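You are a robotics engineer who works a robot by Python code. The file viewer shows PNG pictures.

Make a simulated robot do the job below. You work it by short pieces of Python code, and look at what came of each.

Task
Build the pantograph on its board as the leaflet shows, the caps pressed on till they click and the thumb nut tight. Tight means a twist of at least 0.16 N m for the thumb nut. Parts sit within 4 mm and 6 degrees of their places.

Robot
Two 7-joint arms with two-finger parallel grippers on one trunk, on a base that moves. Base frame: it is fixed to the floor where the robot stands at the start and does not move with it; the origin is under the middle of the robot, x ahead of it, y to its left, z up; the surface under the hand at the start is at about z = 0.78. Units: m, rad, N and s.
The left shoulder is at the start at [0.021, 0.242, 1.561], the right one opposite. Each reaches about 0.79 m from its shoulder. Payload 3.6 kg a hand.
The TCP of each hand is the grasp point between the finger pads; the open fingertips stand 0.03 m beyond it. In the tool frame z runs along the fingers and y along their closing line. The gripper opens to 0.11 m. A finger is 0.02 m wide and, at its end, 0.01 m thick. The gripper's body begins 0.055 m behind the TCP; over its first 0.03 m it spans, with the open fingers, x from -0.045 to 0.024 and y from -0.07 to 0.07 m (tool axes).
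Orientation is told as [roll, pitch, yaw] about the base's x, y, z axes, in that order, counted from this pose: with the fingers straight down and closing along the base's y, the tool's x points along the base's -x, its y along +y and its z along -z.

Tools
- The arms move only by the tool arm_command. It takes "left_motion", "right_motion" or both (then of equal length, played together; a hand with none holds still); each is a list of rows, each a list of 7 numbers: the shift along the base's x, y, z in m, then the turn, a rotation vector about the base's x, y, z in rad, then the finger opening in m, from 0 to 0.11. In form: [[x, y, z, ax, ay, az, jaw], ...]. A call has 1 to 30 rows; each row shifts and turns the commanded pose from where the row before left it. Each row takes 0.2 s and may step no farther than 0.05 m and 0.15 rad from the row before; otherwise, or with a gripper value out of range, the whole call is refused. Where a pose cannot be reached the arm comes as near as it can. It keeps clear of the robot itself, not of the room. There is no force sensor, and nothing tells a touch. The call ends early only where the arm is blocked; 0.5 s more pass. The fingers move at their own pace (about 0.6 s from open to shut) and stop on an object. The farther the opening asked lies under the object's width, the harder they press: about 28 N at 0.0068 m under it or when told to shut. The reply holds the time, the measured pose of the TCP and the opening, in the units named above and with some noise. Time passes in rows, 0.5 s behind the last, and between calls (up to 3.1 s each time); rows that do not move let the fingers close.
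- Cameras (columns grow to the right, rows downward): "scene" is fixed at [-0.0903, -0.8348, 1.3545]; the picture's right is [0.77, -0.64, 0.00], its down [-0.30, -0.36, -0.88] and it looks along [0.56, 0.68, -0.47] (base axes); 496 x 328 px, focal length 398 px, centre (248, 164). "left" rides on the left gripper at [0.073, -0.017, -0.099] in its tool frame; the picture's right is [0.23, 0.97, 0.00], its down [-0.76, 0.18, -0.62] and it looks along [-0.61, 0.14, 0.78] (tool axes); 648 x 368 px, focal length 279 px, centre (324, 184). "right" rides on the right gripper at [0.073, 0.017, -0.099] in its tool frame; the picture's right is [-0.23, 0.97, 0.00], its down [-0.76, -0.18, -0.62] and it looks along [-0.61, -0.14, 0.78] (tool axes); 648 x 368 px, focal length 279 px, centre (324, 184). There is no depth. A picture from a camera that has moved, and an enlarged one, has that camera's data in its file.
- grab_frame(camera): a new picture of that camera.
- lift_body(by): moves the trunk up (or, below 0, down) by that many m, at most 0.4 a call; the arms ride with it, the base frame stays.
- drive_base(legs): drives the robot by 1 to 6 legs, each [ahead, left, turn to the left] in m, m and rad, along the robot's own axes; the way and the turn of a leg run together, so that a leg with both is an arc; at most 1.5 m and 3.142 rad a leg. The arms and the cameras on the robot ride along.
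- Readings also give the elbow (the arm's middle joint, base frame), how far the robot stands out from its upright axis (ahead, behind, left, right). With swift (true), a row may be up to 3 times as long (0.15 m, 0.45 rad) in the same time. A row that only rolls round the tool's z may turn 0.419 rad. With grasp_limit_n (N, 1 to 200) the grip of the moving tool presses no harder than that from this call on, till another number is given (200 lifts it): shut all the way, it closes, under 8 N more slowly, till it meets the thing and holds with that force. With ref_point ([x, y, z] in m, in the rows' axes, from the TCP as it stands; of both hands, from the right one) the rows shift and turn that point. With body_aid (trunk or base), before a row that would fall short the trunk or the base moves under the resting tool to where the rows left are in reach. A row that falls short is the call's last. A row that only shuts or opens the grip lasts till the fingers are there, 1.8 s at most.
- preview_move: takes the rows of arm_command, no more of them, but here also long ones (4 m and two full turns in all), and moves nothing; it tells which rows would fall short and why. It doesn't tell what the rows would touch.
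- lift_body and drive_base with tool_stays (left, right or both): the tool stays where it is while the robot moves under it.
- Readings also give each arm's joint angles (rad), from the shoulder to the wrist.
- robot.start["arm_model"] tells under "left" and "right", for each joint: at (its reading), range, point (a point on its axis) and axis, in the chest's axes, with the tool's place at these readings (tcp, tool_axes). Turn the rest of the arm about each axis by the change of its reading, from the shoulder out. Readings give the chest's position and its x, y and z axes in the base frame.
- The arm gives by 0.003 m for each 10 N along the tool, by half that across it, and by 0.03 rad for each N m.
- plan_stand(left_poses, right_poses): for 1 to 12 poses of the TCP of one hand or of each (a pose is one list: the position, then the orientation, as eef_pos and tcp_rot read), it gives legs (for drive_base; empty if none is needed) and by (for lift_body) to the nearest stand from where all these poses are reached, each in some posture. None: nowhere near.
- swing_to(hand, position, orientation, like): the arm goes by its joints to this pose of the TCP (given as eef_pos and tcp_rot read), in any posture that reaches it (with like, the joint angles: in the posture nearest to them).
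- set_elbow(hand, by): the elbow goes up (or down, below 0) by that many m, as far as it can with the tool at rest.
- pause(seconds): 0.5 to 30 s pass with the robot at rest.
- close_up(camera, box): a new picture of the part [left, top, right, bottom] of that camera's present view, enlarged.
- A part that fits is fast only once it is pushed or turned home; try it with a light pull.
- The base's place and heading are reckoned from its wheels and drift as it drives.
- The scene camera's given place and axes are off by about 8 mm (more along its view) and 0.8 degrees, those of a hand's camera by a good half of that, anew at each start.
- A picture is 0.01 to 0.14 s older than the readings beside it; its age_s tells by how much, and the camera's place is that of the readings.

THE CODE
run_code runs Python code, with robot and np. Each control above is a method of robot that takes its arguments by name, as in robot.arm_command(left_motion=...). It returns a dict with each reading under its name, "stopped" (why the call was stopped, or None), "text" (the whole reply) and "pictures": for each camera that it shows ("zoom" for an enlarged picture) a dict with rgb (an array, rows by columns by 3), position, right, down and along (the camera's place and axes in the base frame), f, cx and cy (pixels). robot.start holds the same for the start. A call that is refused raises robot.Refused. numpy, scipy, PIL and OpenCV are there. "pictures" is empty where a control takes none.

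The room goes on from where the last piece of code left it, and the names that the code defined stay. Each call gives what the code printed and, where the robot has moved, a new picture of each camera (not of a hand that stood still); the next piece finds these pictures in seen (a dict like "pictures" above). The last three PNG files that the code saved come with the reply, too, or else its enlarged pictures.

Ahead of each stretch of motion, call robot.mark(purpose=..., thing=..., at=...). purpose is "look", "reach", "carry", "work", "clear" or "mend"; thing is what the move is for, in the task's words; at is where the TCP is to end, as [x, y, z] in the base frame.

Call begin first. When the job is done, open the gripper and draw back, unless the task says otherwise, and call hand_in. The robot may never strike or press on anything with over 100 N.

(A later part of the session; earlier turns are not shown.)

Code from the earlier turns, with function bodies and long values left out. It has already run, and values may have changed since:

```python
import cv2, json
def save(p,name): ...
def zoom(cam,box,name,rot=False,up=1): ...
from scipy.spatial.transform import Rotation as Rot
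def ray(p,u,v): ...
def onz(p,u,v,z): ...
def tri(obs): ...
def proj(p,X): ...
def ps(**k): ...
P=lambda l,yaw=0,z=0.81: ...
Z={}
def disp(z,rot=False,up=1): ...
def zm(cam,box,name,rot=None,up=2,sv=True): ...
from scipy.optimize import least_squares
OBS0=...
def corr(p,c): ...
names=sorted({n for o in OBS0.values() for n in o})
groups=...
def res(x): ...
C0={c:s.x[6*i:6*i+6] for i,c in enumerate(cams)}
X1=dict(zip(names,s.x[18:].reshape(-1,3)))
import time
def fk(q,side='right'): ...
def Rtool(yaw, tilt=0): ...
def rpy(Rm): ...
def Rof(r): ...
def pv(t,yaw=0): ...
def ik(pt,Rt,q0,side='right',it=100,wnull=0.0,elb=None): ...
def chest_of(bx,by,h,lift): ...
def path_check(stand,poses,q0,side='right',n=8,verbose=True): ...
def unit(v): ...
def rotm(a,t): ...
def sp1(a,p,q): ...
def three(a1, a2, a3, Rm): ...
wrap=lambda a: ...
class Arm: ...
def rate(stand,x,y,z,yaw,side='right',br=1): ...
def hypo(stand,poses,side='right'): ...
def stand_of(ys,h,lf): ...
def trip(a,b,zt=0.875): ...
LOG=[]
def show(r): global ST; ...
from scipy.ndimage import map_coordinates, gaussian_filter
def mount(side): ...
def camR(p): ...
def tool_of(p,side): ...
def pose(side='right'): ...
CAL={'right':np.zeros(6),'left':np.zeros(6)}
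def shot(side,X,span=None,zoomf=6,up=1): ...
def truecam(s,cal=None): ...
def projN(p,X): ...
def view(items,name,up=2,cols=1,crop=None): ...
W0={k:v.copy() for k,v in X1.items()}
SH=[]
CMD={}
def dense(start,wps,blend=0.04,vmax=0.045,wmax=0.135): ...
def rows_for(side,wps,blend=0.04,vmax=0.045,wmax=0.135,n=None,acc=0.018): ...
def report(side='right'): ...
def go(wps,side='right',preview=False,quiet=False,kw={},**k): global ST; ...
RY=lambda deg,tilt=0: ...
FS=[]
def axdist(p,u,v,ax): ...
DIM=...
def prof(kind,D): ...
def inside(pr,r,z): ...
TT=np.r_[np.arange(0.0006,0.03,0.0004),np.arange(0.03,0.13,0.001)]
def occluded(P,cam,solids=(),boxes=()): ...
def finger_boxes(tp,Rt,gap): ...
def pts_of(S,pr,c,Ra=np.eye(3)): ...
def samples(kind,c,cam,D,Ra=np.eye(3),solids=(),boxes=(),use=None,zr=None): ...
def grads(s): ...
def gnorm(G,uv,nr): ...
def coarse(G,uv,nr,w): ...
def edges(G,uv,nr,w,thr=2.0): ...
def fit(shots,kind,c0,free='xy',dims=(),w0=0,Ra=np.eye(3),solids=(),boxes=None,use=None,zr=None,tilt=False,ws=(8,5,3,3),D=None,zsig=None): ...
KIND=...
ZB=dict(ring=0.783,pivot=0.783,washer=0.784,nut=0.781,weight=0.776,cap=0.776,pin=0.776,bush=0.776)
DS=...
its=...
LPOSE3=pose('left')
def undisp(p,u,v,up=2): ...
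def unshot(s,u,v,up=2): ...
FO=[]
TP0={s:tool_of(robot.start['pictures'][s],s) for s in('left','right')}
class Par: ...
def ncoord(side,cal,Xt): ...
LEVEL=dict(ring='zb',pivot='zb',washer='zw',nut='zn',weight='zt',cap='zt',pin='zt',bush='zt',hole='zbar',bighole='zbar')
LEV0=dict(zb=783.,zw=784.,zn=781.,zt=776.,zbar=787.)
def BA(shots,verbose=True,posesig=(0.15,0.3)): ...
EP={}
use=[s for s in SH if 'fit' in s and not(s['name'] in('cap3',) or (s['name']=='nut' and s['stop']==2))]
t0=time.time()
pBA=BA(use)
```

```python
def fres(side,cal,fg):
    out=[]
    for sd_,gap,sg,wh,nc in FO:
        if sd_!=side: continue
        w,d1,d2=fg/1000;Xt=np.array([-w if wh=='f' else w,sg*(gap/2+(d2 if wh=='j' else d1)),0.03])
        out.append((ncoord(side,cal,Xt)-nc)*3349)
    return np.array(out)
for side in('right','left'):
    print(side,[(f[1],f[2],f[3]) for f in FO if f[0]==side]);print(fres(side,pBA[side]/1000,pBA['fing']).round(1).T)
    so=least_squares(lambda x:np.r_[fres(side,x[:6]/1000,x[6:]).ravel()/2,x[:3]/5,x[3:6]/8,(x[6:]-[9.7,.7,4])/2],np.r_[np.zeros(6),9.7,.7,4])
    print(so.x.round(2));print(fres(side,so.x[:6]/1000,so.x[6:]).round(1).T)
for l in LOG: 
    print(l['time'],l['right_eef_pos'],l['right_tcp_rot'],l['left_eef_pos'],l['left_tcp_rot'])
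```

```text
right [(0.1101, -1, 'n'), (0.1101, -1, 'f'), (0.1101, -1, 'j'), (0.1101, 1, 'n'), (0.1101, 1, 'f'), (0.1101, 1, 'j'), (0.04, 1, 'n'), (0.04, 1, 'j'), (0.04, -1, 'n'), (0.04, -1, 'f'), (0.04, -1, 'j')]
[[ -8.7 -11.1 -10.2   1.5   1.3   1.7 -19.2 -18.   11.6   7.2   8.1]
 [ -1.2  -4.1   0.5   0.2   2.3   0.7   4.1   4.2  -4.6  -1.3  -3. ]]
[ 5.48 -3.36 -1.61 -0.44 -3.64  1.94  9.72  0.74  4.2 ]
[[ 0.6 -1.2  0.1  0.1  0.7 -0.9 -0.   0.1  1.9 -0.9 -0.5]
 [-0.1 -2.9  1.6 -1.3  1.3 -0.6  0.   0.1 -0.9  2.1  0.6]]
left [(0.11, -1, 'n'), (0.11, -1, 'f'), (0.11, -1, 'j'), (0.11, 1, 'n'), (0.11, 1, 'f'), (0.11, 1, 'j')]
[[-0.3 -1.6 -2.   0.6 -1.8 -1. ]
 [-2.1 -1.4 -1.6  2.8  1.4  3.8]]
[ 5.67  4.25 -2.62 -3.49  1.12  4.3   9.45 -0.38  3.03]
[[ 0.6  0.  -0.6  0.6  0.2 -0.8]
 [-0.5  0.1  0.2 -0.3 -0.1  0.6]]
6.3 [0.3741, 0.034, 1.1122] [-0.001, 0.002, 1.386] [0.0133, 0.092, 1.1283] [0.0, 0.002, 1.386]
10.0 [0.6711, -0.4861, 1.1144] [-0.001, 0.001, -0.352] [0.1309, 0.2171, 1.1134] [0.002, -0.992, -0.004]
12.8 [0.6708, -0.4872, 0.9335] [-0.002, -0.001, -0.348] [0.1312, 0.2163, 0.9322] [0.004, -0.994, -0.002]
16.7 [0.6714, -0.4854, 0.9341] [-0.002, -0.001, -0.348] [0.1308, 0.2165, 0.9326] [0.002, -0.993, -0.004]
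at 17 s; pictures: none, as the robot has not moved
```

```python
def BA(shots,verbose=True,posesig=(0.15,0.3),w0=0.3,useobs0=True,nit=8):
    P=Par();P.add('right',CAL['right']*1000);P.add('left',CAL['left']*1000);P.add('fing',[9.7,0.7,4.0])
    eps=sorted({s['epoch'] for s in shots}|({0} if useobs0 else set()))
    for e in eps:
        if e!=1: P.add(('ep',e),EP.get(e,np.zeros(3))*1000)
    for s in shots:
        k=KIND[s['name']];P.add(('xy',s['name']),W0[s['name']][:2]*1000);P.add(LEVEL[k],LEV0[LEVEL[k]]);P.add(('pose',s['side'],s['stop']),np.zeros(6))
        for d in DS[k]: P.add(d,DIM[d])
    gi={n:i for i,g in enumerate(groups) for n in g}
    if useobs0:
        P.add('scene',C0['scene']*1000)
        for n in names: P.add(('xy',n),W0[n][:2]*1000);P.add(('z0',gi.get(n,n)),X1[n][2]*1000)
    def toep(X,e,p):
        if e==1: return X
        t=p[('ep',e)]/1000;return (X-[0.5,0,0])@rotm([0,0,1],t[2]).T+[0.5+t[0],t[1],0]
    NC={kk:np.array([undisp(Z[kk],*q) for q in o.values()]) for kk,o in OBS0.items()}
    def rs(x,parts=False):
        p=P.un(x);cal={k:p[k]/1000 for k in('right','left')};R=[];D={**DIM,**{k:v[0] for k,v in p.items() if k in DIM}}
        for side in('right','left'): R.append(fres(side,cal[side],p['fing']).ravel()/1.5)
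        nf=len(R)
        for s in shots:
            k=KIND[s['name']];S,e,nr,wt=s['fit']['ob'][0];dp=p[('pose',s['side'],s['stop'])]/1000
            cam=truecam(dict(side=s['side'],f=s['f'],cx=s['cx'],cy=s['cy'],tp=s['tp']+dp[:3],Rt=Rot.from_rotvec(dp[3:]).as_matrix()@s['Rt']),cal)
            c=toep(np.r_[p[('xy',s['name'])],p[LEVEL[k]]]/1000,s['epoch'],p)
            R.append(((projN(cam,pts_of(S,prof(k,D),c))-e)*nr).sum(1)*wt/2.5)
        ns=len(R)
        if useobs0:
          for kk,o in OBS0.items():
            z=Z[kk];X=toep(np.array([np.r_[p[('xy',n)],p[('z0',gi.get(n,n))]] for n in o])/1000,0,p);uv=np.array(list(o.values()),float)
            if z['cam']=='scene': R.append((projN(corr(z,p['scene']/1000),X)-uv).ravel()*w0)
            else:
                cam=truecam(dict(side=z['cam'],f=1,cx=0,cy=0,tp=TP0[z['cam']][0],Rt=TP0[z['cam']][1]),cal)
                R.append((projN(cam,X)-NC[kk]).ravel()*z['f']*w0)
        n0=len(R)
        R.append(np.r_[p['right'][:3]/4,p['right'][3:]/6,p['left'][:3]/4,p['left'][3:]/6,(p['fing']-[9.7,0.7,4])/[1,1,2]])
        if useobs0:
            R.append(np.r_[p['scene']/10,(p[('xy','penciltop')][0]-745)/10])
            R.append(np.array([(p[('z0',4)][0]-p['zb'][0])/0.3,(p[('z0',5)][0]-p['zb'][0]-D['ring_h'])/0.5,(p[('z0',3)][0]-p['zt'][0]-D['pin_zt'])/1.5,(p[('z0',2)][0]-p['zt'][0]-D['cap_zt'])/1]))
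        for k,v in p.items():
            if k[0]=='pose': R.append(np.r_[v[:3]/posesig[0],v[3:]/posesig[1]])
            elif k[0]=='ep': R.append(v/50)
            elif k in DIM: R.append((v-DIM[k])/3)
            elif k[0]=='xy': R.append((v-W0[k[1]][:2]*1000)/100)
        if parts: return R,nf,ns,n0
        return np.concatenate(R)
    x=P.pack()
    for it in range(nit):
        R,nf,ns,n0=rs(x,True);r=np.concatenate(R);wt=np.ones(len(r));a=sum(map(len,R[:nf]));b=sum(map(len,R[:ns]))
        if it>1: wt[a:b]=1/np.sqrt(1+(r[a:b]/0.4)**2)
        J=np.array([(rs(x+1e-3*e_)-r)/1e-3 for e_ in np.eye(len(x))]).T*wt[:,None]
        Hh=J.T@J;dx=-np.linalg.solve(Hh+1e-6*np.eye(len(x)),J.T@(r*wt));x=x+dx
        if it>2 and np.abs(dx).max()<0.02: break
    p=P.un(x);sd=P.un(np.sqrt(np.diag(np.linalg.inv(Hh+1e-6*np.eye(len(x))))))
    R,nf,ns,n0=rs(x,True)
    if verbose:
        print('it',it,'finger rms px',[round(float(np.sqrt(np.mean(r**2))*1.5),2) for r in R[:nf]],'edge med px',np.round([np.median(np.abs(r))*2.5 for r in R[nf:ns]],2),'obs0 rms',np.round([np.sqrt(np.mean(r**2))/w0 for r in R[ns:n0]],2))
        for k in p:
            if k in('right','left','fing','scene') or k in LEV0 or k[0] in('ep','pose'): print(k,p[k].round(2),'+-',sd[k].round(2))
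        print({k:round(float(v[0]),2) for k,v in p.items() if k in DIM})
    return p
t0=time.time();pBA=BA(use,useobs0=False);print(time.time()-t0)
pBA0=BA(use)
```

```text
it 5 finger rms px [1.34, 0.69] edge med px [0.35 0.17 0.39 0.24 0.25 0.21 0.25 0.18 0.2  0.31 0.55 0.35 0.18 0.2
 0.64 0.22 0.57 0.35 0.13 0.14 0.28 0.22 0.33] obs0 rms []
right [ 5.58 -4.03 -1.67 -3.98 -4.03 -0.17] +- [0.11 0.14 0.15 0.74 0.61 0.54]
left [ 8.05  3.75 -4.84 -4.73 -4.56  3.62] +- [0.1  0.09 0.13 0.44 0.41 0.39]
fing [9.7  0.74 4.2 ] +- [0.02 0.05 0.05]
zb [794.29] +- [0.23]
('pose', 'right', 1) [ 0.02  0.06  0.1   0.19 -0.19  0.14] +- [0.14 0.14 0.15 0.29 0.29 0.28]
('pose', 'left', 1) [ 0.01  0.08 -0.02  0.08  0.14 -0.11] +- [0.14 0.13 0.14 0.28 0.29 0.26]
zw [791.27] +- [0.6]
('pose', 'right', 2) [-0.12  0.41 -0.    0.5   0.16  0.16] +- [0.13 0.13 0.15 0.28 0.28 0.29]
zt [784.2] +- [0.69]
('pose', 'right', 3) [ 0.12 -0.41  0.   -0.25 -0.03 -0.16] +- [0.13 0.13 0.15 0.3  0.3  0.29]
zn [783.99] +- [37.25]
('pose', 'left', 3) [-0.04 -0.14 -0.08 -0.18  0.04 -0.08] +- [0.14 0.13 0.14 0.27 0.28 0.28]
{'ring_ri': 10.53, 'ring_ro': 15.74, 'ring_h': 5.95, 'w_ri': 4.51, 'w_ro': 11.1, 'w_h': 3.96, 'wt_r': 11.04, 'wt_h': 20.9, 'wt_rt': 9.09, 'wt_zt': 22.66, 'cap_r': 8.76, 'cap_h': 15.32, 'cap_rt': 5.78, 'cap_zt': 18.45, 'pin_r': 10.1, 'pin_h': 16.81, 'pin_rs': 4.0, 'pin_zs': 33.15, 'pin_rt': 3.1, 'pin_zt': 42.53, 'nut_r': 16.15, 'nut_ri': 4.39, 'nut_h': 10.81, 'piv_r': 11.84, 'piv_h': 17.9, 'piv_rs': 3.66, 'piv_zt': 46.17}
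4.170814514160156
it 4 finger rms px [1.31, 0.71] edge med px [0.42 0.18 0.4  0.26 0.26 0.2  0.26 0.17 0.19 0.32 0.56 0.31 0.16 0.19
 0.64 0.22 0.56 0.33 0.13 0.15 0.25 0.23 0.34] obs0 rms [0.9  1.41 1.71 0.84 1.12]
right [ 5.51 -3.93 -1.77 -3.46 -3.31  0.12] +- [0.11 0.13 0.15 0.7  0.58 0.52]
left [ 8.1   3.74 -4.87 -4.64 -4.75  3.45] +- [0.1  0.09 0.13 0.43 0.41 0.39]
fing [9.7  0.76 4.22] +- [0.02 0.05 0.05]
('ep', 0) [-4.09  6.54 13.95] +- [0.6  0.63 1.54]
zb [794.19] +- [0.22]
('pose', 'right', 1) [ 0.01  0.15  0.18  0.39 -0.2   0.2 ] +- [0.14 0.14 0.14 0.29 0.29 0.28]
('pose', 'left', 1) [ 0.03 -0.01 -0.06 -0.07  0.18 -0.27] +- [0.13 0.13 0.14 0.28 0.28 0.26]
zw [791.53] +- [0.58]
('pose', 'right', 2) [-0.08  0.44 -0.04  0.53  0.11  0.15] +- [0.13 0.13 0.15 0.28 0.28 0.29]
zt [784.58] +- [0.63]
('pose', 'right', 3) [ 0.07 -0.42  0.04 -0.24 -0.01 -0.14] +- [0.13 0.13 0.15 0.3  0.3  0.29]
zn [790.28] +- [5.81]
('pose', 'left', 3) [-0.03 -0.16 -0.13 -0.16  0.13 -0.12] +- [0.14 0.13 0.14 0.27 0.28 0.28]
scene [ 14.18  12.3   -3.11   7.2  -10.77   5.21] +- [3.36 2.03 3.77 2.31 3.48 2.38]
{'ring_ri': 10.53, 'ring_ro': 15.75, 'ring_h': 5.95, 'w_ri': 4.5, 'w_ro': 11.09, 'w_h': 3.96, 'wt_r': 11.02, 'wt_h': 20.92, 'wt_rt': 9.08, 'wt_zt': 22.67, 'cap_r': 8.75, 'cap_h': 15.28, 'cap_rt': 5.78, 'cap_zt': 18.37, 'pin_r': 10.08, 'pin_h': 16.85, 'pin_rs': 3.99, 'pin_zs': 33.19, 'pin_rt': 3.1, 'pin_zt': 42.65, 'nut_r': 15.75, 'nut_ri': 4.28, 'nut_h': 10.57, 'piv_r': 11.85, 'piv_h': 17.9, 'piv_rs': 3.66, 'piv_zt': 46.17}
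at 17 s; pictures: none, as the robot has not moved
```

```python
def adopt(p):
    for s in('right','left'): CAL[s]=p[s]/1000
    for k,v in p.items():
        if k in DIM: DIM[k]=float(v[0])
        elif k in LEV0: LEV0[k]=float(v[0])
        elif k[0]=='xy': W0[k[1]][:2]=v/1000
        elif k[0]=='ep': EP[k[1]]=v/1000
    if 'scene' in p:
        C0['scene']=p['scene']/1000;gi={n:i for i,g in enumerate(groups) for n in g}
        for n in names: W0[n][2]=p[('z0',gi.get(n,n))][0]/1000;X1[n][2]=W0[n][2]
adopt(pBA0)
for n in names: print(n,W0[n],end='; ')
def e0to1(X):
    t=EP[0];return (X-[0.5+t[0],t[1],0])@rotm([0,0,1],t[2])+[0.5,0,0]
qs=corr(Z['s_tray'],C0['scene']);t=EP[0];Rz=rotm([0,0,1],t[2]).T
qs1={**qs,'position':e0to1(qs['position']),'right':Rz@qs['right'],'down':Rz@qs['down'],'along':Rz@qs['along']}
s=[s for s in SH if s['name']=='pin3' and s['stop']==2][0]
pt,e=tri([(qs1,757,145),(truecam(s),648-81,368-150)]);print('\npencil top',pt,e);W0['penciltop']=pt
for a,b in[('LL0','LL4'),('DL0','DL4'),('DS0','DS2'),('LS0','LS1'),('rA','rB'),('rA','rR'),('rB','rC'),('rR','rC'),('pivtop','rA'),('pivtop','rB')]:
    d=W0[b][:2]-W0[a][:2];print(a,b,round(np.linalg.norm(d)*1000,2),round(np.degrees(np.arctan2(d[1],d[0])),2))
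```

```text
DL0 [ 0.5401 -0.2172  0.8014]; DL1 [ 0.5394 -0.3056  0.8014]; DL2 [ 0.5387 -0.3499  0.8014]; DL3 [ 0.5384 -0.394   0.8014]; DL4 [ 0.5385 -0.4825  0.8014]; DS0 [ 0.5912 -0.1819  0.8014]; DS1 [ 0.5896 -0.271   0.8014]; DS2 [ 0.5885 -0.3595  0.8014]; LL0 [ 0.4807 -0.202   0.8014]; LL1 [ 0.4799 -0.2907  0.8014]; LL2 [ 0.4794 -0.3348  0.8014]; LL3 [ 0.479  -0.3792  0.8014]; LL4 [ 0.4789 -0.4675  0.8014]; LS0 [ 0.588  -0.4211  0.8014]; LS1 [ 0.5884 -0.5095  0.8014]; W1 [ 0.739  -0.1871  0.7972]; W2 [ 0.7397 -0.2288  0.7972]; W3 [ 0.7388 -0.2706  0.7972]; W4 [ 0.7381 -0.312   0.7972]; W5 [ 0.7378 -0.3544  0.7972]; bc_fl [0.5724 0.5079 0.7942]; bc_fr [0.5633 0.0905 0.7942]; bc_nl [0.2849 0.5136 0.7942]; bc_nr [0.2755 0.0945 0.7942]; bush [ 0.6494 -0.3116  0.8143]; cap1 [ 0.4877 -0.5138  0.8025]; cap2 [ 0.6495 -0.3756  0.8025]; cap3 [ 0.6936 -0.4209  0.8025]; cap4 [ 0.7347 -0.5353  0.8025]; leafL [0.601  0.3189 0.7816]; leafR [ 0.5885 -0.1093  0.7816]; leafback [ 0.7801 -0.1113  0.7816]; mat_f [0.5594 0.0814 0.7816]; mat_n [0.2425 0.0867 0.7816]; nut [ 0.6803 -0.4605  0.8011]; pap1 [0.3599 0.304  0.7942]; pap2 [0.3562 0.1053 0.7942]; pap3 [0.2856 0.3055 0.7942]; penciltop [ 0.745  -0.4508  0.8619]; pin1 [ 0.698  -0.1947  0.8284]; pin2 [ 0.6526 -0.2457  0.8284]; pin3 [ 0.7031 -0.5035  0.8284]; pinR [ 0.6968 -0.2467  0.8284]; pivtop [0.333  0.4736 0.8389]; rA [0.4668 0.3582 0.8001]; rB [0.5336 0.3004 0.8001]; rC [0.3956 0.1906 0.8001]; rR [0.3288 0.2484 0.8001]; tab [0.2343 0.6261 0.7816]; weight [ 0.658  -0.5118  0.8079]; 
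pencil top [ 0.7303 -0.4577  0.8701] [0.00014148283312390579, 0.00014148283312402489]
LL0 LL4 265.47 -90.4
DL0 DL4 265.34 -90.35
DS0 DS2 177.65 -90.88
LS0 LS1 88.34 -89.78
rA rB 88.32 -40.86
rA rR 176.4 -141.48
rB rC 176.33 -141.47
rR rC 88.38 -40.82
pivtop rA 176.67 -40.79
pivtop rB 264.99 -40.81
at 17 s; pictures: none, as the robot has not moved
```

```python
def sync(side='right'):
    p,Rm=pose(side);CMD[side][0]=p;CMD[side][1]=Rm;return p,Rm
STOP=[3]
def snap(side,n,c=None,span=0.07,keep=True,gap=None):
    k=KIND[n];c=np.r_[W0[n][:2],LEV0[LEVEL[k]]/1000] if c is None else np.array(c)
    pr=prof(k,DIM);s=shot(side,c+[0,0,pr[:,1].max()/2],span=span);s['name']=n;s['stop']=STOP[0];s['gap']=gap or ST['right_finger_gap'];s['c0']=c
    if side=='left':
        tp,Rt=pose('right');s['boxes']=finger_boxes(tp,Rt,s['gap'])
    if keep: SH.append(s)
    return s
sync();x,y=W0['pin3'][:2]
robot.mark(purpose='reach',thing='brass pin',at=[x,y,0.822])
go([([x,y,0.90],RY(55),0.032),([x,y,0.8225],RY(55),0.032)],blend=0.02,vmax=[0.045,0.03])
STOP[0]+=1;its=[]
for n in['pin3','weight']:
    s=snap('right',n);s['fit']=f=fit([s],KIND[n],s['c0'],w0=20);its+=f['items'];print(n,f['c'],(f['c']-s['c0'])*1000,f['med'])
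view(its,'a',up=1,cols=2)
```

```text
t 20.1 rows 15 gap 0.0322 q [0.349, 1.094, 2.574, 1.016, 1.518, 1.976, 0.522] el [0.5328, -0.2739, 1.0137] chest [0.0112, -0.1921, 1.1509]
right at [ 0.7036 -0.5034  0.8198] rpy [ 0.09 -0.09 55.02] err mm [ 0.58  0.13 -2.71] err mrad [2.2 0.3 0.4]
pin3 [ 0.7023 -0.503   0.7846] [-0.7941  0.5359  0.    ] 0.6307136773866462
weight [ 0.657  -0.5119  0.7846] [-0.9483 -0.1736  0.    ] 0.5182285078495313
at 20 s; pictures: scene, right, a.png
```

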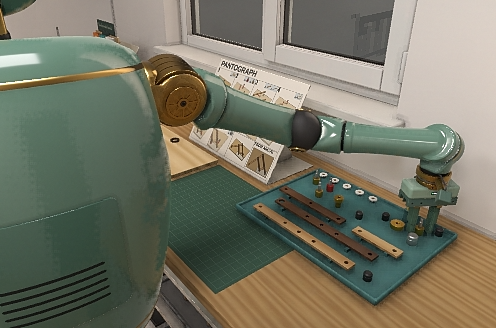

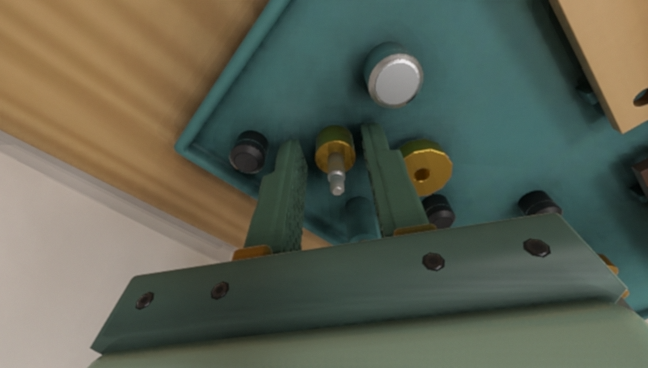

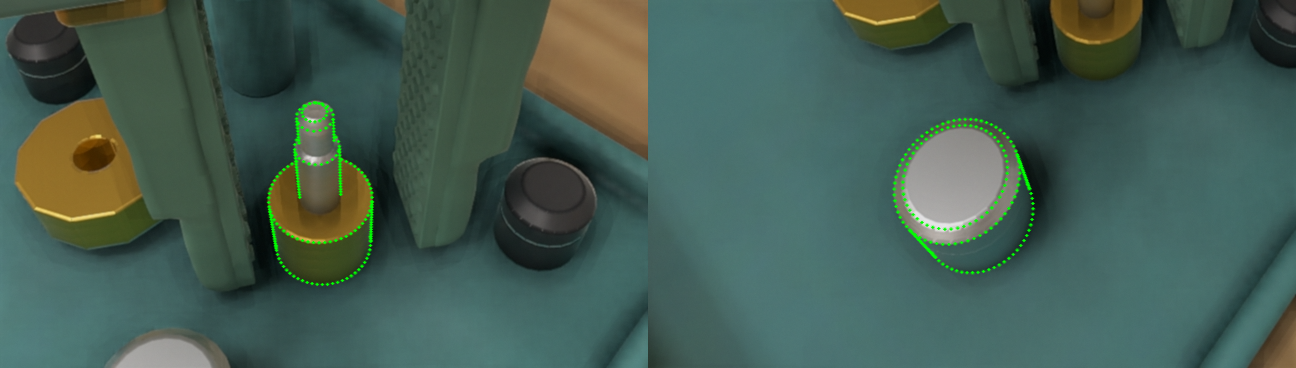

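```python
its=[]
for s in SH[-2:]:
    s['fit']=f=fit([s],KIND[s['name']],s['c0'],free='xyz',w0=20);print(s['name'],f['c'],(f['c']-s['c0'])*1000,f['med'])
s=snap('right','cap4');s['fit']=f=fit([s],'cap',s['c0'],free='xyz',w0=20);print('cap4',(f['c']-s['c0'])*1000,f['med']);its+=f['items']
def refit(shots,w0=15):
    for s in shots:
        k=KIND[s['name']];c=np.r_[W0[s['name']][:2],LEV0[LEVEL[k]]/1000]
        if s['epoch']!=1:
            t=EP.get(s['epoch'],np.zeros(3));c=(c-[0.5,0,0])@rotm([0,0,1],t[2]).T+[0.5+t[0],t[1],0]
        s['fit']=fit([s],k,c,free='xyz',w0=w0,zsig=0.001,ws=(5,3,2.5))
use=[s for s in SH if 'fit' in s and not(s['name']=='nut')]
refit(use);p=BA(use);adopt(p)
refit(use);its=[]
for s in use:
    if s['stop']==4: its+=s['fit']['items']
view(its,'a',up=2,cols=1)
```

```text
pin3 [ 0.7016 -0.5037  0.7861] [-1.4223 -0.1095  1.5398] 0.34267845900176186
weight [ 0.657  -0.5121  0.7851] [-0.9674 -0.3383  0.5049] 0.3389257287387868
cap4 [-1.9248 -0.7249  1.8006] 0.3836933977058674
it 6 finger rms px [1.27, 0.66] edge med px [0.44 0.19 0.38 0.25 0.24 0.22 0.3  0.19 0.15 0.28 0.35 0.55 0.36 0.17
 0.18 0.26 0.48 0.55 0.29 0.15 0.14 0.25 0.24 0.37 0.38 0.33 0.69] obs0 rms [0.8  1.27 1.6  0.82 1.1 ]
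right [ 5.37 -3.78 -1.82 -2.57 -2.36  0.54] +- [0.11 0.12 0.13 0.61 0.5  0.49]
left [ 8.05  3.83 -4.89 -4.26 -4.4   3.8 ] +- [0.1  0.09 0.12 0.42 0.4  0.38]
fing [9.7  0.76 4.22] +- [0.02 0.05 0.05]
('ep', 0) [-4.27  6.6  14.31] +- [0.56 0.62 1.44]
zb [793.98] +- [0.21]
('pose', 'right', 1) [ 0.    0.19  0.26  0.57 -0.2   0.23] +- [0.14 0.13 0.14 0.28 0.29 0.28]
('pose', 'left', 1) [ 0.03  0.   -0.09 -0.08  0.27 -0.29] +- [0.13 0.13 0.14 0.28 0.28 0.26]
zw [791.59] +- [0.49]
('pose', 'right', 2) [-0.18  0.44 -0.07  0.53  0.23  0.09] +- [0.12 0.12 0.14 0.28 0.28 0.28]
zt [785.01] +- [0.33]
('pose', 'right', 3) [-0.22 -0.54  0.09 -0.28  0.13 -0.16] +- [0.1  0.11 0.12 0.29 0.29 0.28]
('pose', 'left', 3) [-0.02 -0.21 -0.19 -0.2   0.09 -0.17] +- [0.14 0.13 0.14 0.27 0.28 0.28]
('pose', 'right', 4) [ 0.39  0.12 -0.03  0.   -0.04  0.02] +- [0.11 0.13 0.14 0.3  0.3  0.3 ]
scene [ 14.43  12.24  -3.61   7.36 -10.77   5.36] +- [3.36 2.   3.77 2.3  3.48 2.37]
{'ring_ri': 10.53, 'ring_ro': 15.75, 'ring_h': 5.94, 'w_ri': 4.49, 'w_ro': 11.07, 'w_h': 3.96, 'wt_r': 11.03, 'wt_h': 20.85, 'wt_rt': 9.08, 'wt_zt': 22.58, 'cap_r': 8.87, 'cap_h': 15.04, 'cap_rt': 5.66, 'cap_zt': 17.97, 'pin_r': 10.05, 'pin_h': 17.68, 'pin_rs': 4.01, 'pin_zs': 33.68, 'pin_rt': 3.04, 'pin_zt': 43.62, 'piv_r': 11.86, 'piv_h': 17.93, 'piv_rs': 3.69, 'piv_zt': 46.19}
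at 20 s; pictures: none, as the robot has not moved
```

```python
DIM.update(pin_h=17.9,pin_r=10.0)
def act(rows,side='right',**kw):
    global ST
    r=robot.arm_command(**{side+'_motion':[[float(v) for v in row] for row in rows]},**kw);ST=r;LOG.append({k:v for k,v in r.items() if k not in('pictures','text')})
    for row in rows:
        CMD[side][0]=CMD[side][0]+np.array(row[:3]);CMD[side][1]=Rot.from_rotvec(row[3:6]).as_matrix()@CMD[side][1];CMD[side][2]=row[6]
    if r['stopped']: print('STOPPED',r['text'])
    print('t',r['time'],'gap',r[side+'_finger_gap'],'q',r[side+'_joint angles'],'el',r[side+'_elbow']);report(side);return r
s=[s for s in SH if s['name']=='pin3' and s['stop']==4][0];f=fit([s],'pin',s['fit']['c'],free='xyz');print(f['c'],f['med'])
tp,Rt=sync();d=np.r_[f['c'][:2],f['c'][2]+0.0375]-tp;print(d)
act([[*d,0,0,0,0.026],[0,0,0,0,0,0,0.015]])
def inhand(n,c0,span=0.06,free='xyz',tilt=False,w0=15,**k):
    s=snap('right',n,c0,span=span,keep=False);f=fit([s],KIND[n],c0,free=free,w0=w0,tilt=tilt,**k)
    ct=s['Rt'].T@(f['c']-s['tp']);print(n,'in hand mm',(ct*1000).round(2),'world',f['c'],'axis mrad',(f['Ra'][:2,2]*1000).round(0),'med',round(f['med'],2),f['n']);f['ct']=ct;f['s']=s;return f
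f=inhand('pin3',f['c']);view(f['items'],'a')
```

```text
[ 0.7012 -0.5042  0.7861] 0.2880443120031649
[-0.0025 -0.0008  0.0038]
t 21.5 gap 0.019 q [0.34, 1.075, 2.539, 1.044, 1.529, 2.026, 0.492] el [0.5331, -0.2742, 1.0091]
right at [ 0.7017 -0.5043  0.8244] rpy [ 0.04 -0.14 55.02] err mm [ 0.5  -0.13  0.75] err mrad [ 0.1 -1.1 -0.1]
pin3 in hand mm [-0.32 -0.19 36.77] world [ 0.702  -0.5041  0.7876] axis mrad [0. 0.] med 0.54 153
at 21 s; pictures: scene, right, a.png
```

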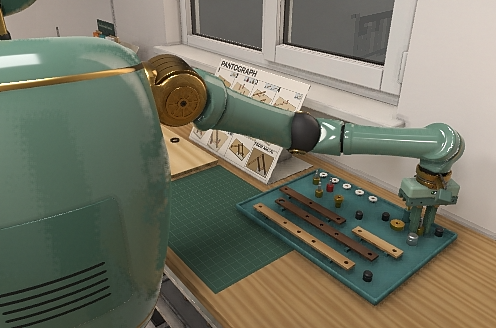

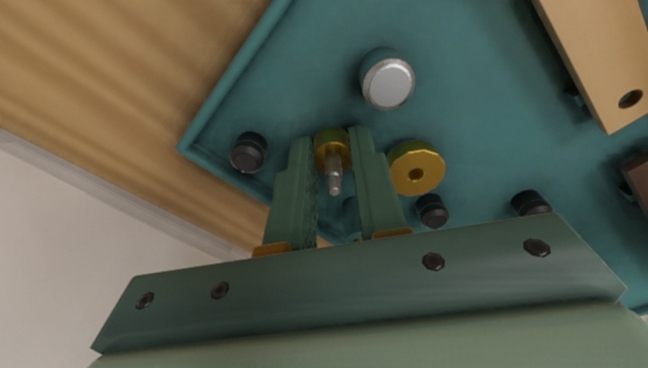

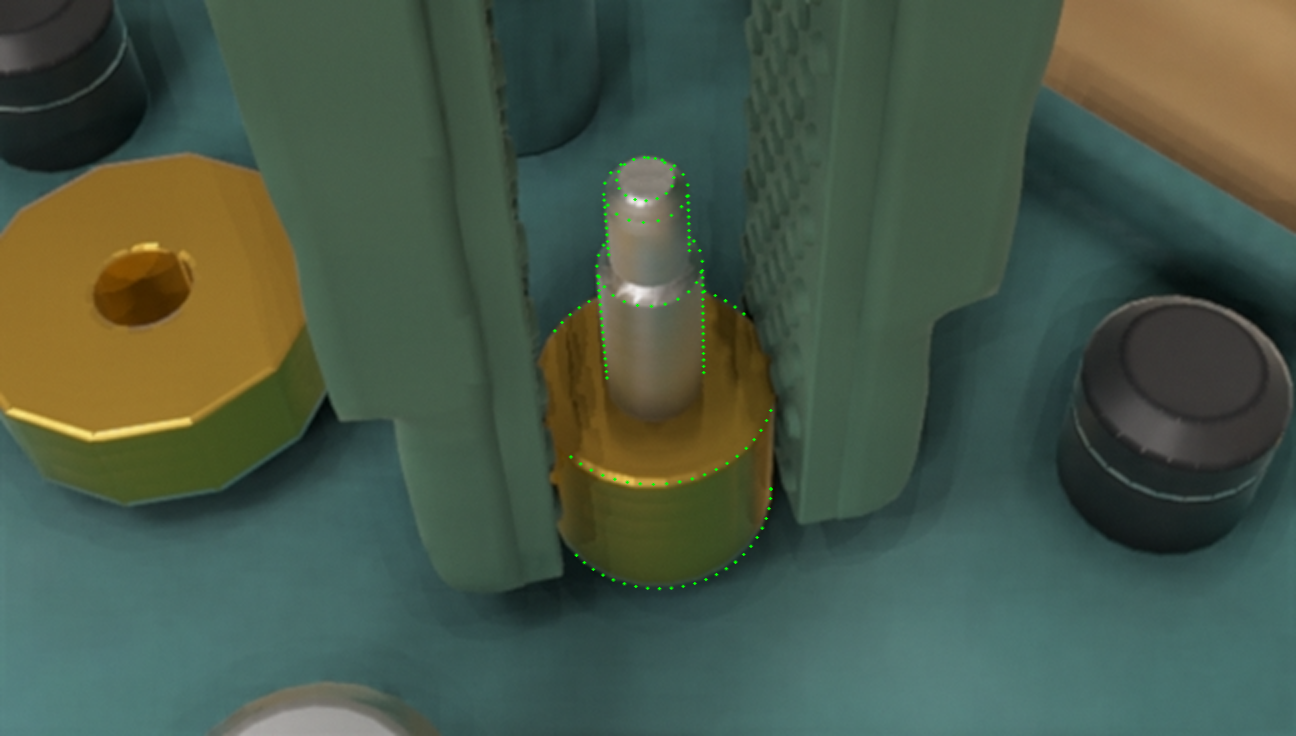

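```python
tp,Rt=sync();x,y=W0['rC'][:2]
robot.mark(purpose='carry',thing='brass pin',at=[x,y,0.832])
go([([tp[0],tp[1],0.89],RY(55),0.015),([0.62,-0.40,0.895],RY(58),0.015),([0.59,-0.17,0.89],RY(68),0.015),([0.545,0.02,0.885],RY(78),0.015),([x,y,0.88],RY(90),0.015),([x,y,0.847],RY(90),0.015)],blend=[0.04,0.1,0.1,0.1,0.025])
STOP[0]+=1
tp,Rt=pose();c0=tp+Rt@f['ct']
sr=snap('right','pin3',c0-[0,0,0.008],span=0.08,keep=False);sl=snap('left','pin3',c0-[0,0,0.008],span=0.07,keep=False)
view([(sr,[]),(sl,[])],'a',up=2)
```

```text
t 26.3 rows 22 gap 0.019 q [0.881, -0.356, 0.625, 1.665, 1.25, 2.728, 1.084] el [0.2022, 0.007, 0.9344] chest [0.011, -0.192, 1.1514]
right at [0.3939 0.1914 0.8469] rpy [ 0.28  0.42 89.85] err mm [-2.    1.   -0.11] err mrad [-7.3  4.9 -2.6]
at 26 s; pictures: scene, right, a.png
```

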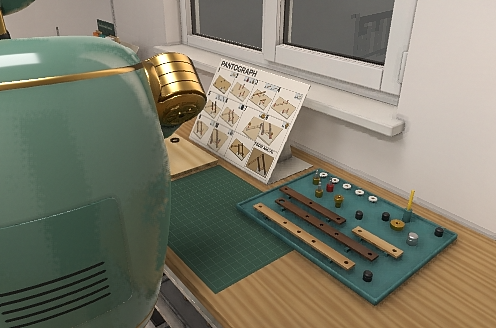

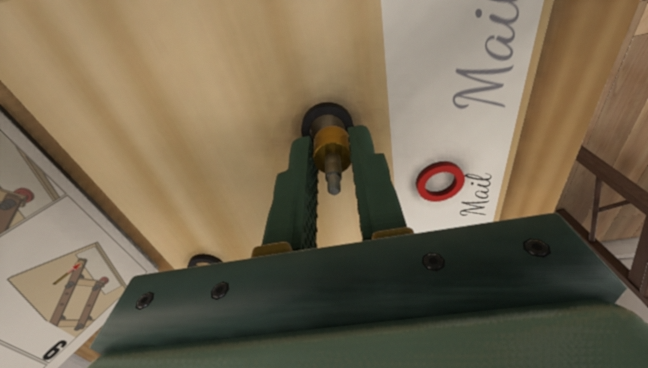

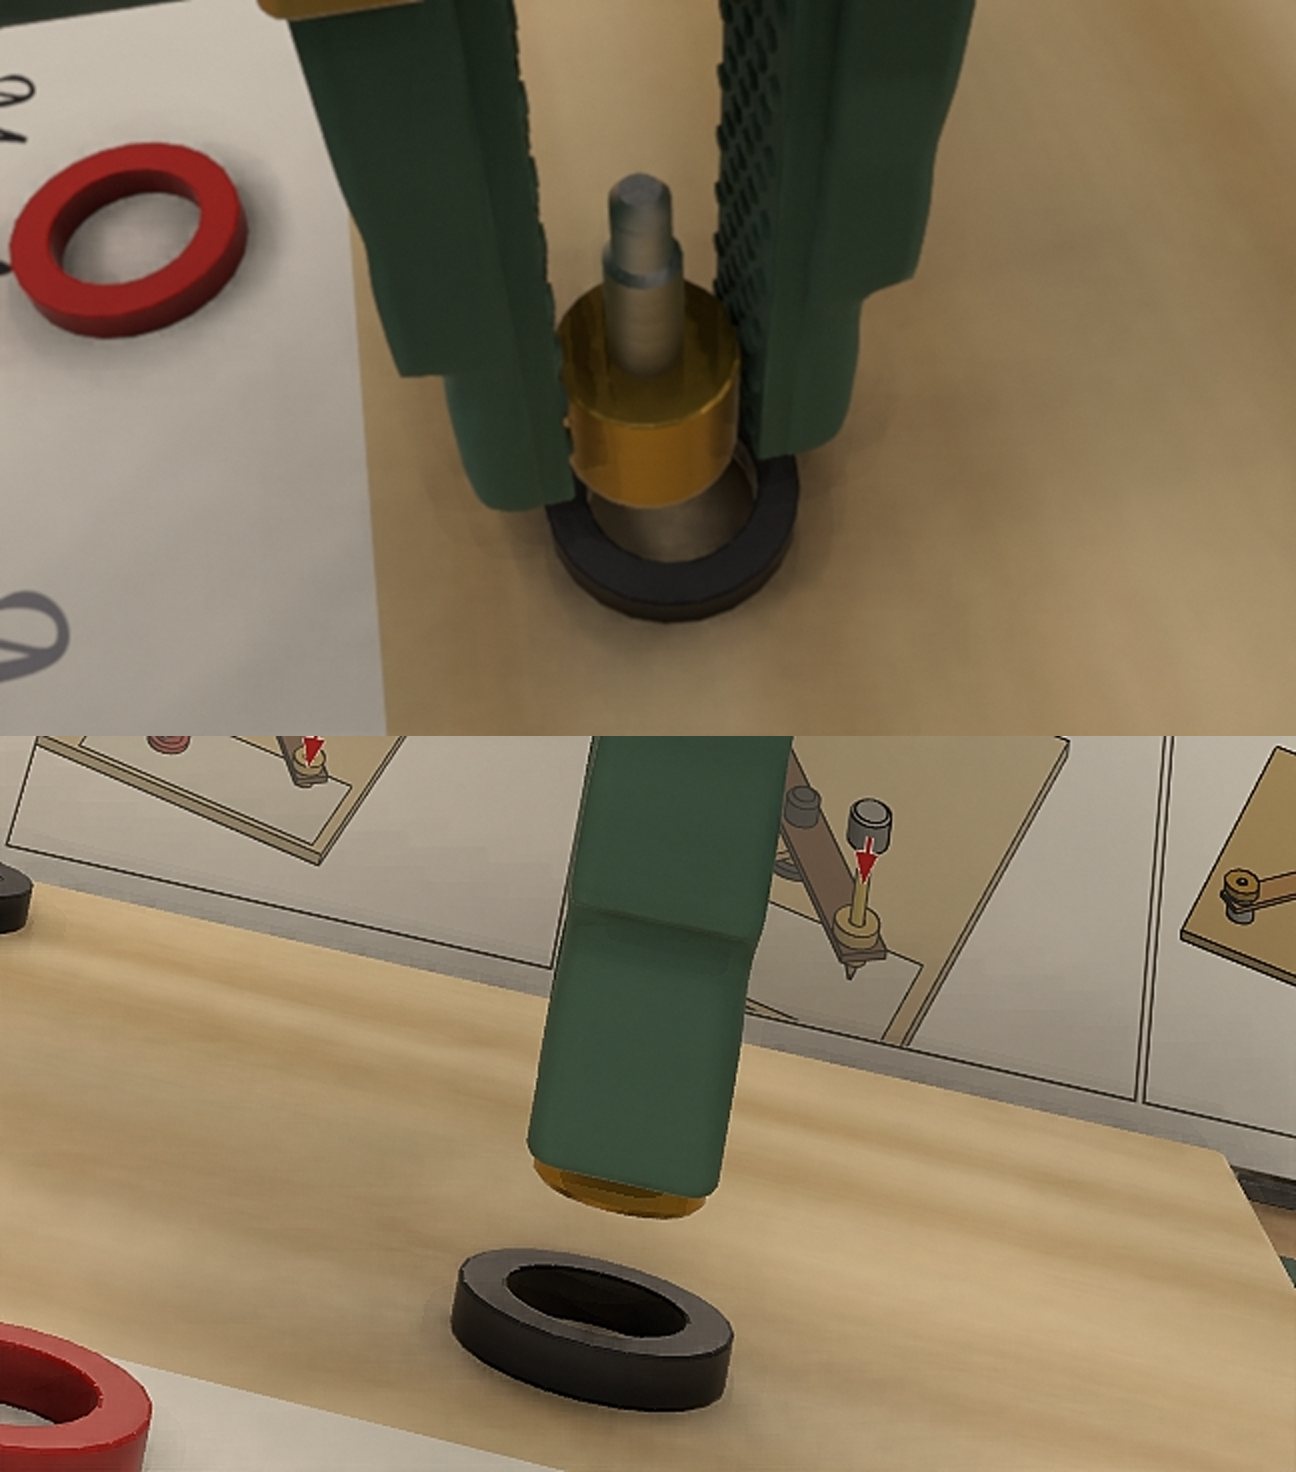

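```python
def lshift(sl,kind,c,solids=(),w0=15,**k):
    """shift the left picture's camera so that the target agrees with the right camera's estimate"""
    cam=truecam(sl);v=unit(c-cam['position']);fr='yz'
    f=fit([sl],kind,c,free=fr,w0=w0,solids=solids,**k);d=f['c']-c
    s2=dict(sl);s2['tp']=sl['tp']-d;return s2,d,f
def solid(kind,c,Ra=np.eye(3)): return (prof(kind,DIM),np.array(c),Ra)
def align(sr,sl,pk,pc0,tk,tc0,name='a',tkw={},pkw={},extra=()):
    ft=fit([sr],tk,tc0,w0=15,solids=[solid(pk,pc0)]+list(extra),**tkw)
    s2,d,fl=lshift(sl,tk,ft['c'],solids=[solid(pk,pc0)]+list(extra),**tkw)
    fp=fit([sr,s2],pk,pc0,free='xyz',w0=10,solids=[solid(tk,ft['c'])]+list(extra),**pkw)
    ft2=fit([sr,s2],tk,ft['c'],free='xyz',solids=[solid(pk,fp['c'])]+list(extra),ws=(3,3),**tkw)
    print('target',ft2['c'],'map err',((ft2['c']-tc0)*1000).round(2),'med',round(ft2['med'],2),[len(o[0]) for o in ft2['ob']],'left shift',(d*1000).round(2))
    print('part',fp['c'],'in hand',(sr['Rt'].T@(fp['c']-sr['tp'])*1000).round(2),'med',round(fp['med'],2),[len(o[0]) for o in fp['ob']])
    dd=ft2['c']-fp['c'];print('delta mm',(dd*1000).round(2))
    its=[(a[0],a[1]+[(b[1][0][0],(255,0,255))]) for a,b in zip(ft2['items'],fp['items'])];view(its,name,up=2)
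    return dd,ft2,fp
tc=np.r_[W0['rC'][:2],LEV0['zb']/1000]
dd,ft,fp=align(sr,sl,'pin',c0,'ring',tc)
for n in['rR']:
    s=snap('right',n);s['fit']=ff=fit([s],'ring',s['c0'],w0=20);print(n,(ff['c']-s['c0'])*1000,ff['med'])
```

```text
target [0.3958 0.19   0.794 ] map err [-0.07 -0.41  0.01] med 0.32 [136, 215] left shift [0.   3.2  0.76]
part [0.3946 0.1943 0.8062] in hand [-3.19 -0.84 40.62] med 0.69 [147, 17]
delta mm [  1.28  -4.3  -12.26]
rR [ 0.6832 -1.1982  0.    ] 0.7692544350365423
at 26 s; pictures: a.png
```

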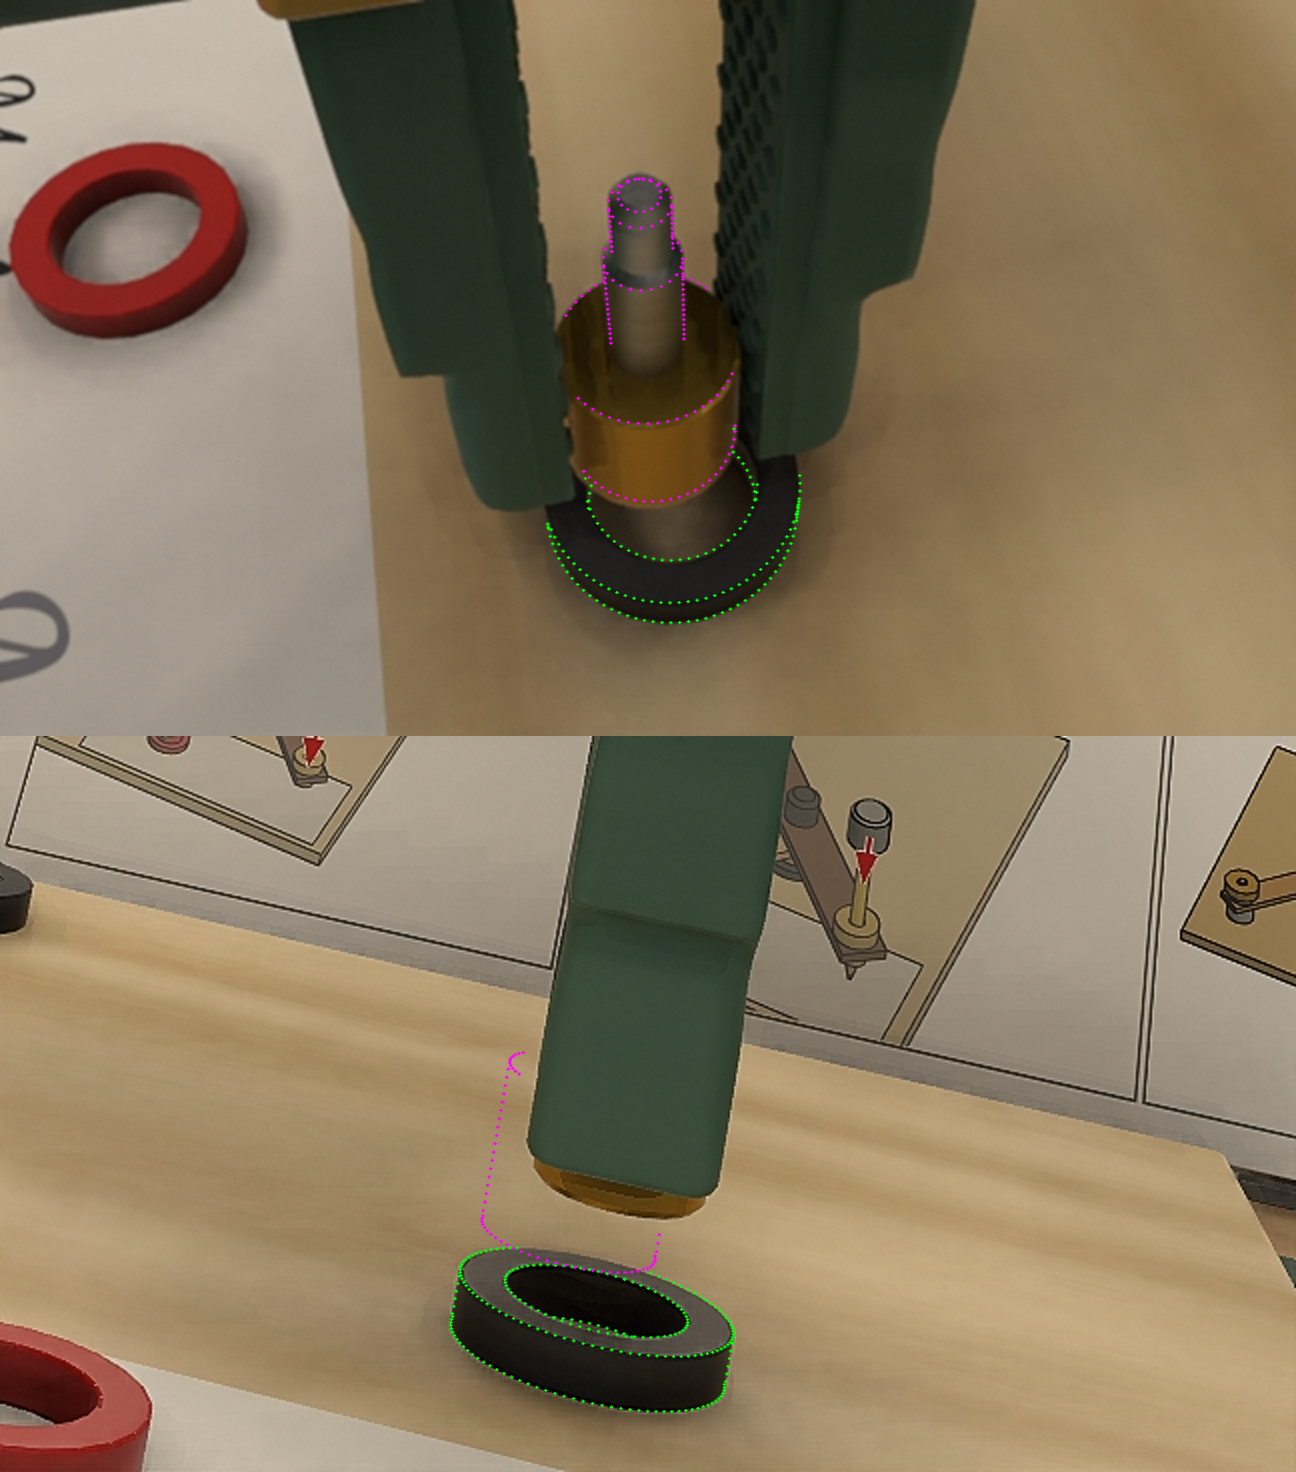

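```python
f1=fit([sr],'ring',tc,free='xyz',w0=10,solids=[solid('pin',c0)]);print('ringC right xyz',(f1['c']-tc)*1000,f1['med'])
s=SH[-1];f2=fit([s],'ring',s['c0'],free='xyz',w0=10);print('ringR right xyz',(f2['c']-s['c0'])*1000,f2['med'])
f3=fit([sr],'pin',c0,free='xyz',w0=5);print('pin right xyz',f3['c'],sr['Rt'].T@(f3['c']-sr['tp'])*1000,f3['med'])
f4=fit([sl],'ring',tc,free='yz',w0=15);print('ring left',(f4['c']-tc)*1000,f4['med'])
f5=fit([sl],'pin',c0+[0,0.001,0.001],free='yz',w0=8,use=[1]);print('pin left',f5['c'],(f5['c']-c0)*1000,f5['med'],f5['n'])
print('left: pin-ring',(f5['c']-f4['c'])*1000)
its=[]
for n in['rA','rB','rR','pivtop']:
    s=snap('left',n);s['fit']=ff=fit([s],KIND[n],s['c0'],free='yz',w0=25);print(n,(ff['c']-s['c0'])*1000,ff['med'])
print(pose('left'),LPOSE3)
view(f2['items']+f5['items'],'a')
```

```text
ringC right xyz [ 0.1109  0.2376 -1.7387] 0.3768588000490349
ringR right xyz [ 0.0969  0.2559 -1.69  ] 0.3731141630570103
pin right xyz [0.3941 0.1918 0.8099] [-0.6187 -0.3797 36.9711] 0.5572874958988095
ring left [0.     2.7879 0.7402] 0.2708571039913591
pin left [0.3939 0.1941 0.8085] [ 0.      2.5928 -1.5906] 0.30598445113875905 22
left: pin-ring [-1.9834  0.86   13.8136]
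rA [0.     2.6737 0.6022] 0.13868417475280703
rB [0.     3.0365 0.4588] 0.14853255325715436
rR [0.     2.3592 0.9356] 0.2773756915648181
pivtop [0.     1.9983 0.8004] 0.2728526029454979
(array([0.1311, 0.2182, 0.9328]), array([[-0.5452, -0.0013,  0.8383],
       [ 0.0001,  1.    ,  0.0017],
       [-0.8383,  0.001 , -0.5452]])) (array([0.1294, 0.2168, 0.9335]), array([[-0.5446,  0.0018,  0.8387],
       [ 0.0023,  1.    , -0.0007],
       [-0.8387,  0.0015, -0.5446]]))
at 26 s; pictures: a.png
```

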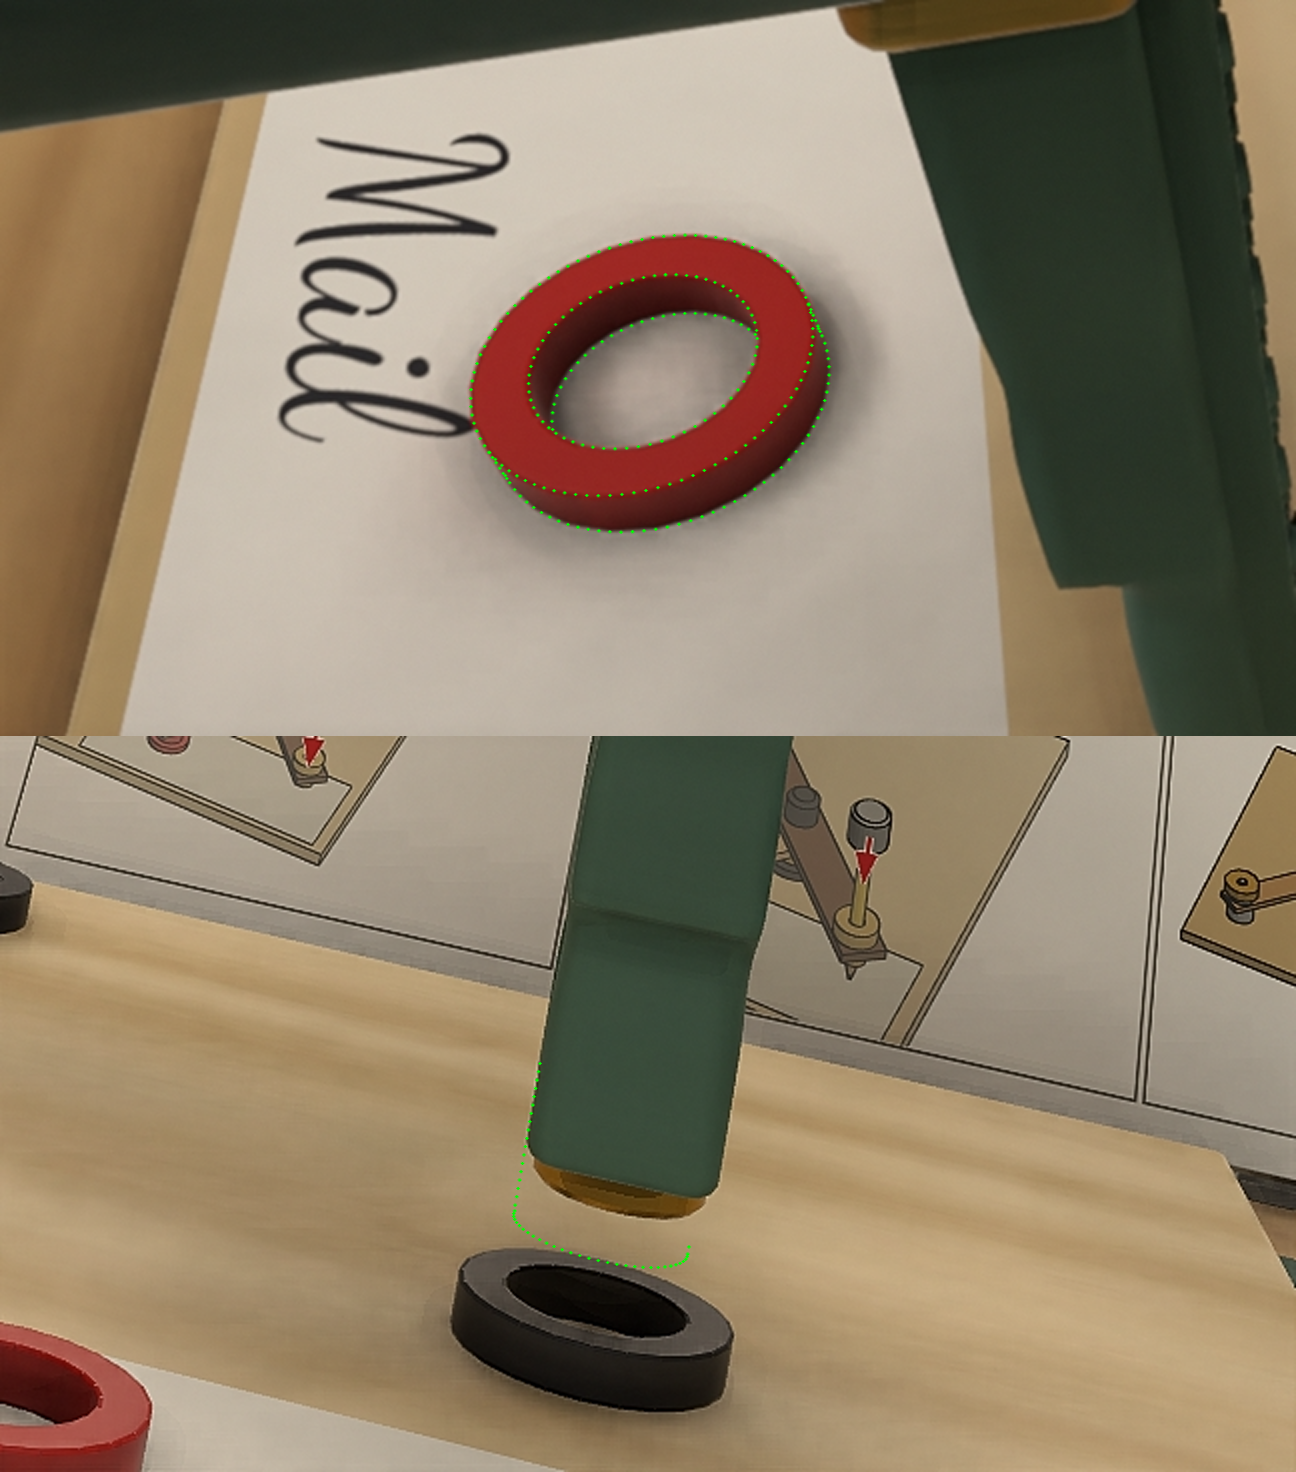

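```python
from scipy.spatial import cKDTree
def align(sr,sl,pk,pc0,tk,tc0,name='a',tkw={},pkw={},extra=(),rng=8,tfree='xyz',Ra=np.eye(3),lw=25):
    ex=list(extra)
    ft=fit([sr],tk,tc0,free=tfree,w0=18,solids=[solid(pk,pc0)]+ex,zsig=0.002,**tkw)
    s2,d,fl=lshift(sl,tk,ft['c'],solids=ex,w0=lw,**tkw)
    f1=fit([sr],pk,pc0,free='xyz',w0=8,solids=ex,zsig=0.002,Ra=Ra,**pkw)
    cl=truecam(s2);G=grads(s2);v=unit(f1['c']-truecam(sr)['position'])
    tuv=samples(tk,ft['c'],cl,DIM,solids=ex,boxes=sl.get('boxes',[]),use=None)[1];tree=cKDTree(tuv)
    S,uv,nr=samples(pk,f1['c'],cl,DIM,Ra,ex,sl.get('boxes',[]),pkw.get('use'));ts=np.arange(-rng,rng+.01,0.1)/1000;sc_=[]
    for t in ts:
        uv=projN(cl,pts_of(S,prof(pk,DIM),f1['c']+v*t,Ra));g=np.minimum(gnorm(G,uv[:,None,:],nr)[:,0],10)*(tree.query(uv)[0]>3);sc_.append(g.mean())
    t=ts[int(np.argmax(gaussian_filter(np.array(sc_),2)))];c1=f1['c']+v*t
    bxs=[(b[0]+v*t,*b[1:]) for b in sl.get('boxes',[])];s3=dict(s2);s3['boxes']=bxs
    fp=fit([sr,s3],pk,c1,free='xyz',solids=[solid(tk,ft['c'])]+ex,ws=(3,2.5,2.5),Ra=Ra,**pkw)
    fl2=fit([s3],pk,fp['c'],free='yz',solids=[solid(tk,ft['c'])]+ex,ws=(2.5,2.5),Ra=Ra,**pkw)
    ft2=fit([sr,s3],tk,ft['c'],free='xyz',solids=[solid(pk,fp['c'])]+ex,ws=(3,3),**tkw)
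    print('target',ft2['c'],'map err',((ft2['c']-tc0)*1000).round(2),'med',round(ft2['med'],2),[len(o[0]) for o in ft2['ob']],'left shift',(d*1000).round(2))
    print('part',fp['c'],'in hand',(sr['Rt'].T@(fp['c']-sr['tp'])*1000).round(2),'med',round(fp['med'],2),[len(o[0]) for o in fp['ob']],'depth corr',round(t*1000,1))
    dd=ft2['c']-fp['c'];print('delta mm',(dd*1000).round(2),' right only',((ft['c']-f1['c'])*1000).round(2),' left part fit',((ft2['c']-fl2['c'])*1000).round(2))
    its=[(a[0],a[1]+[(b[1][0][0],(255,0,255))]) for a,b in zip(ft2['items'],fp['items'])];view(its,name,up=2)
    return dd,ft2,fp
dd,ft,fp=align(sr,sl,'pin',c0,'ring',tc)
```

```text
target [0.396  0.1906 0.7924] map err [ 0.1   0.19 -1.62] med 0.29 [136, 229] left shift [0.   2.59 2.33]
part [0.3939 0.1907 0.8117] in hand [ 0.51 -0.16 35.22] med 0.62 [143, 26] depth corr -2.3
delta mm [  2.11  -0.04 -19.32]  right only [  1.9   -1.15 -17.58]  left part fit [  2.11  -0.38 -19.36]
at 26 s; pictures: a.png
```

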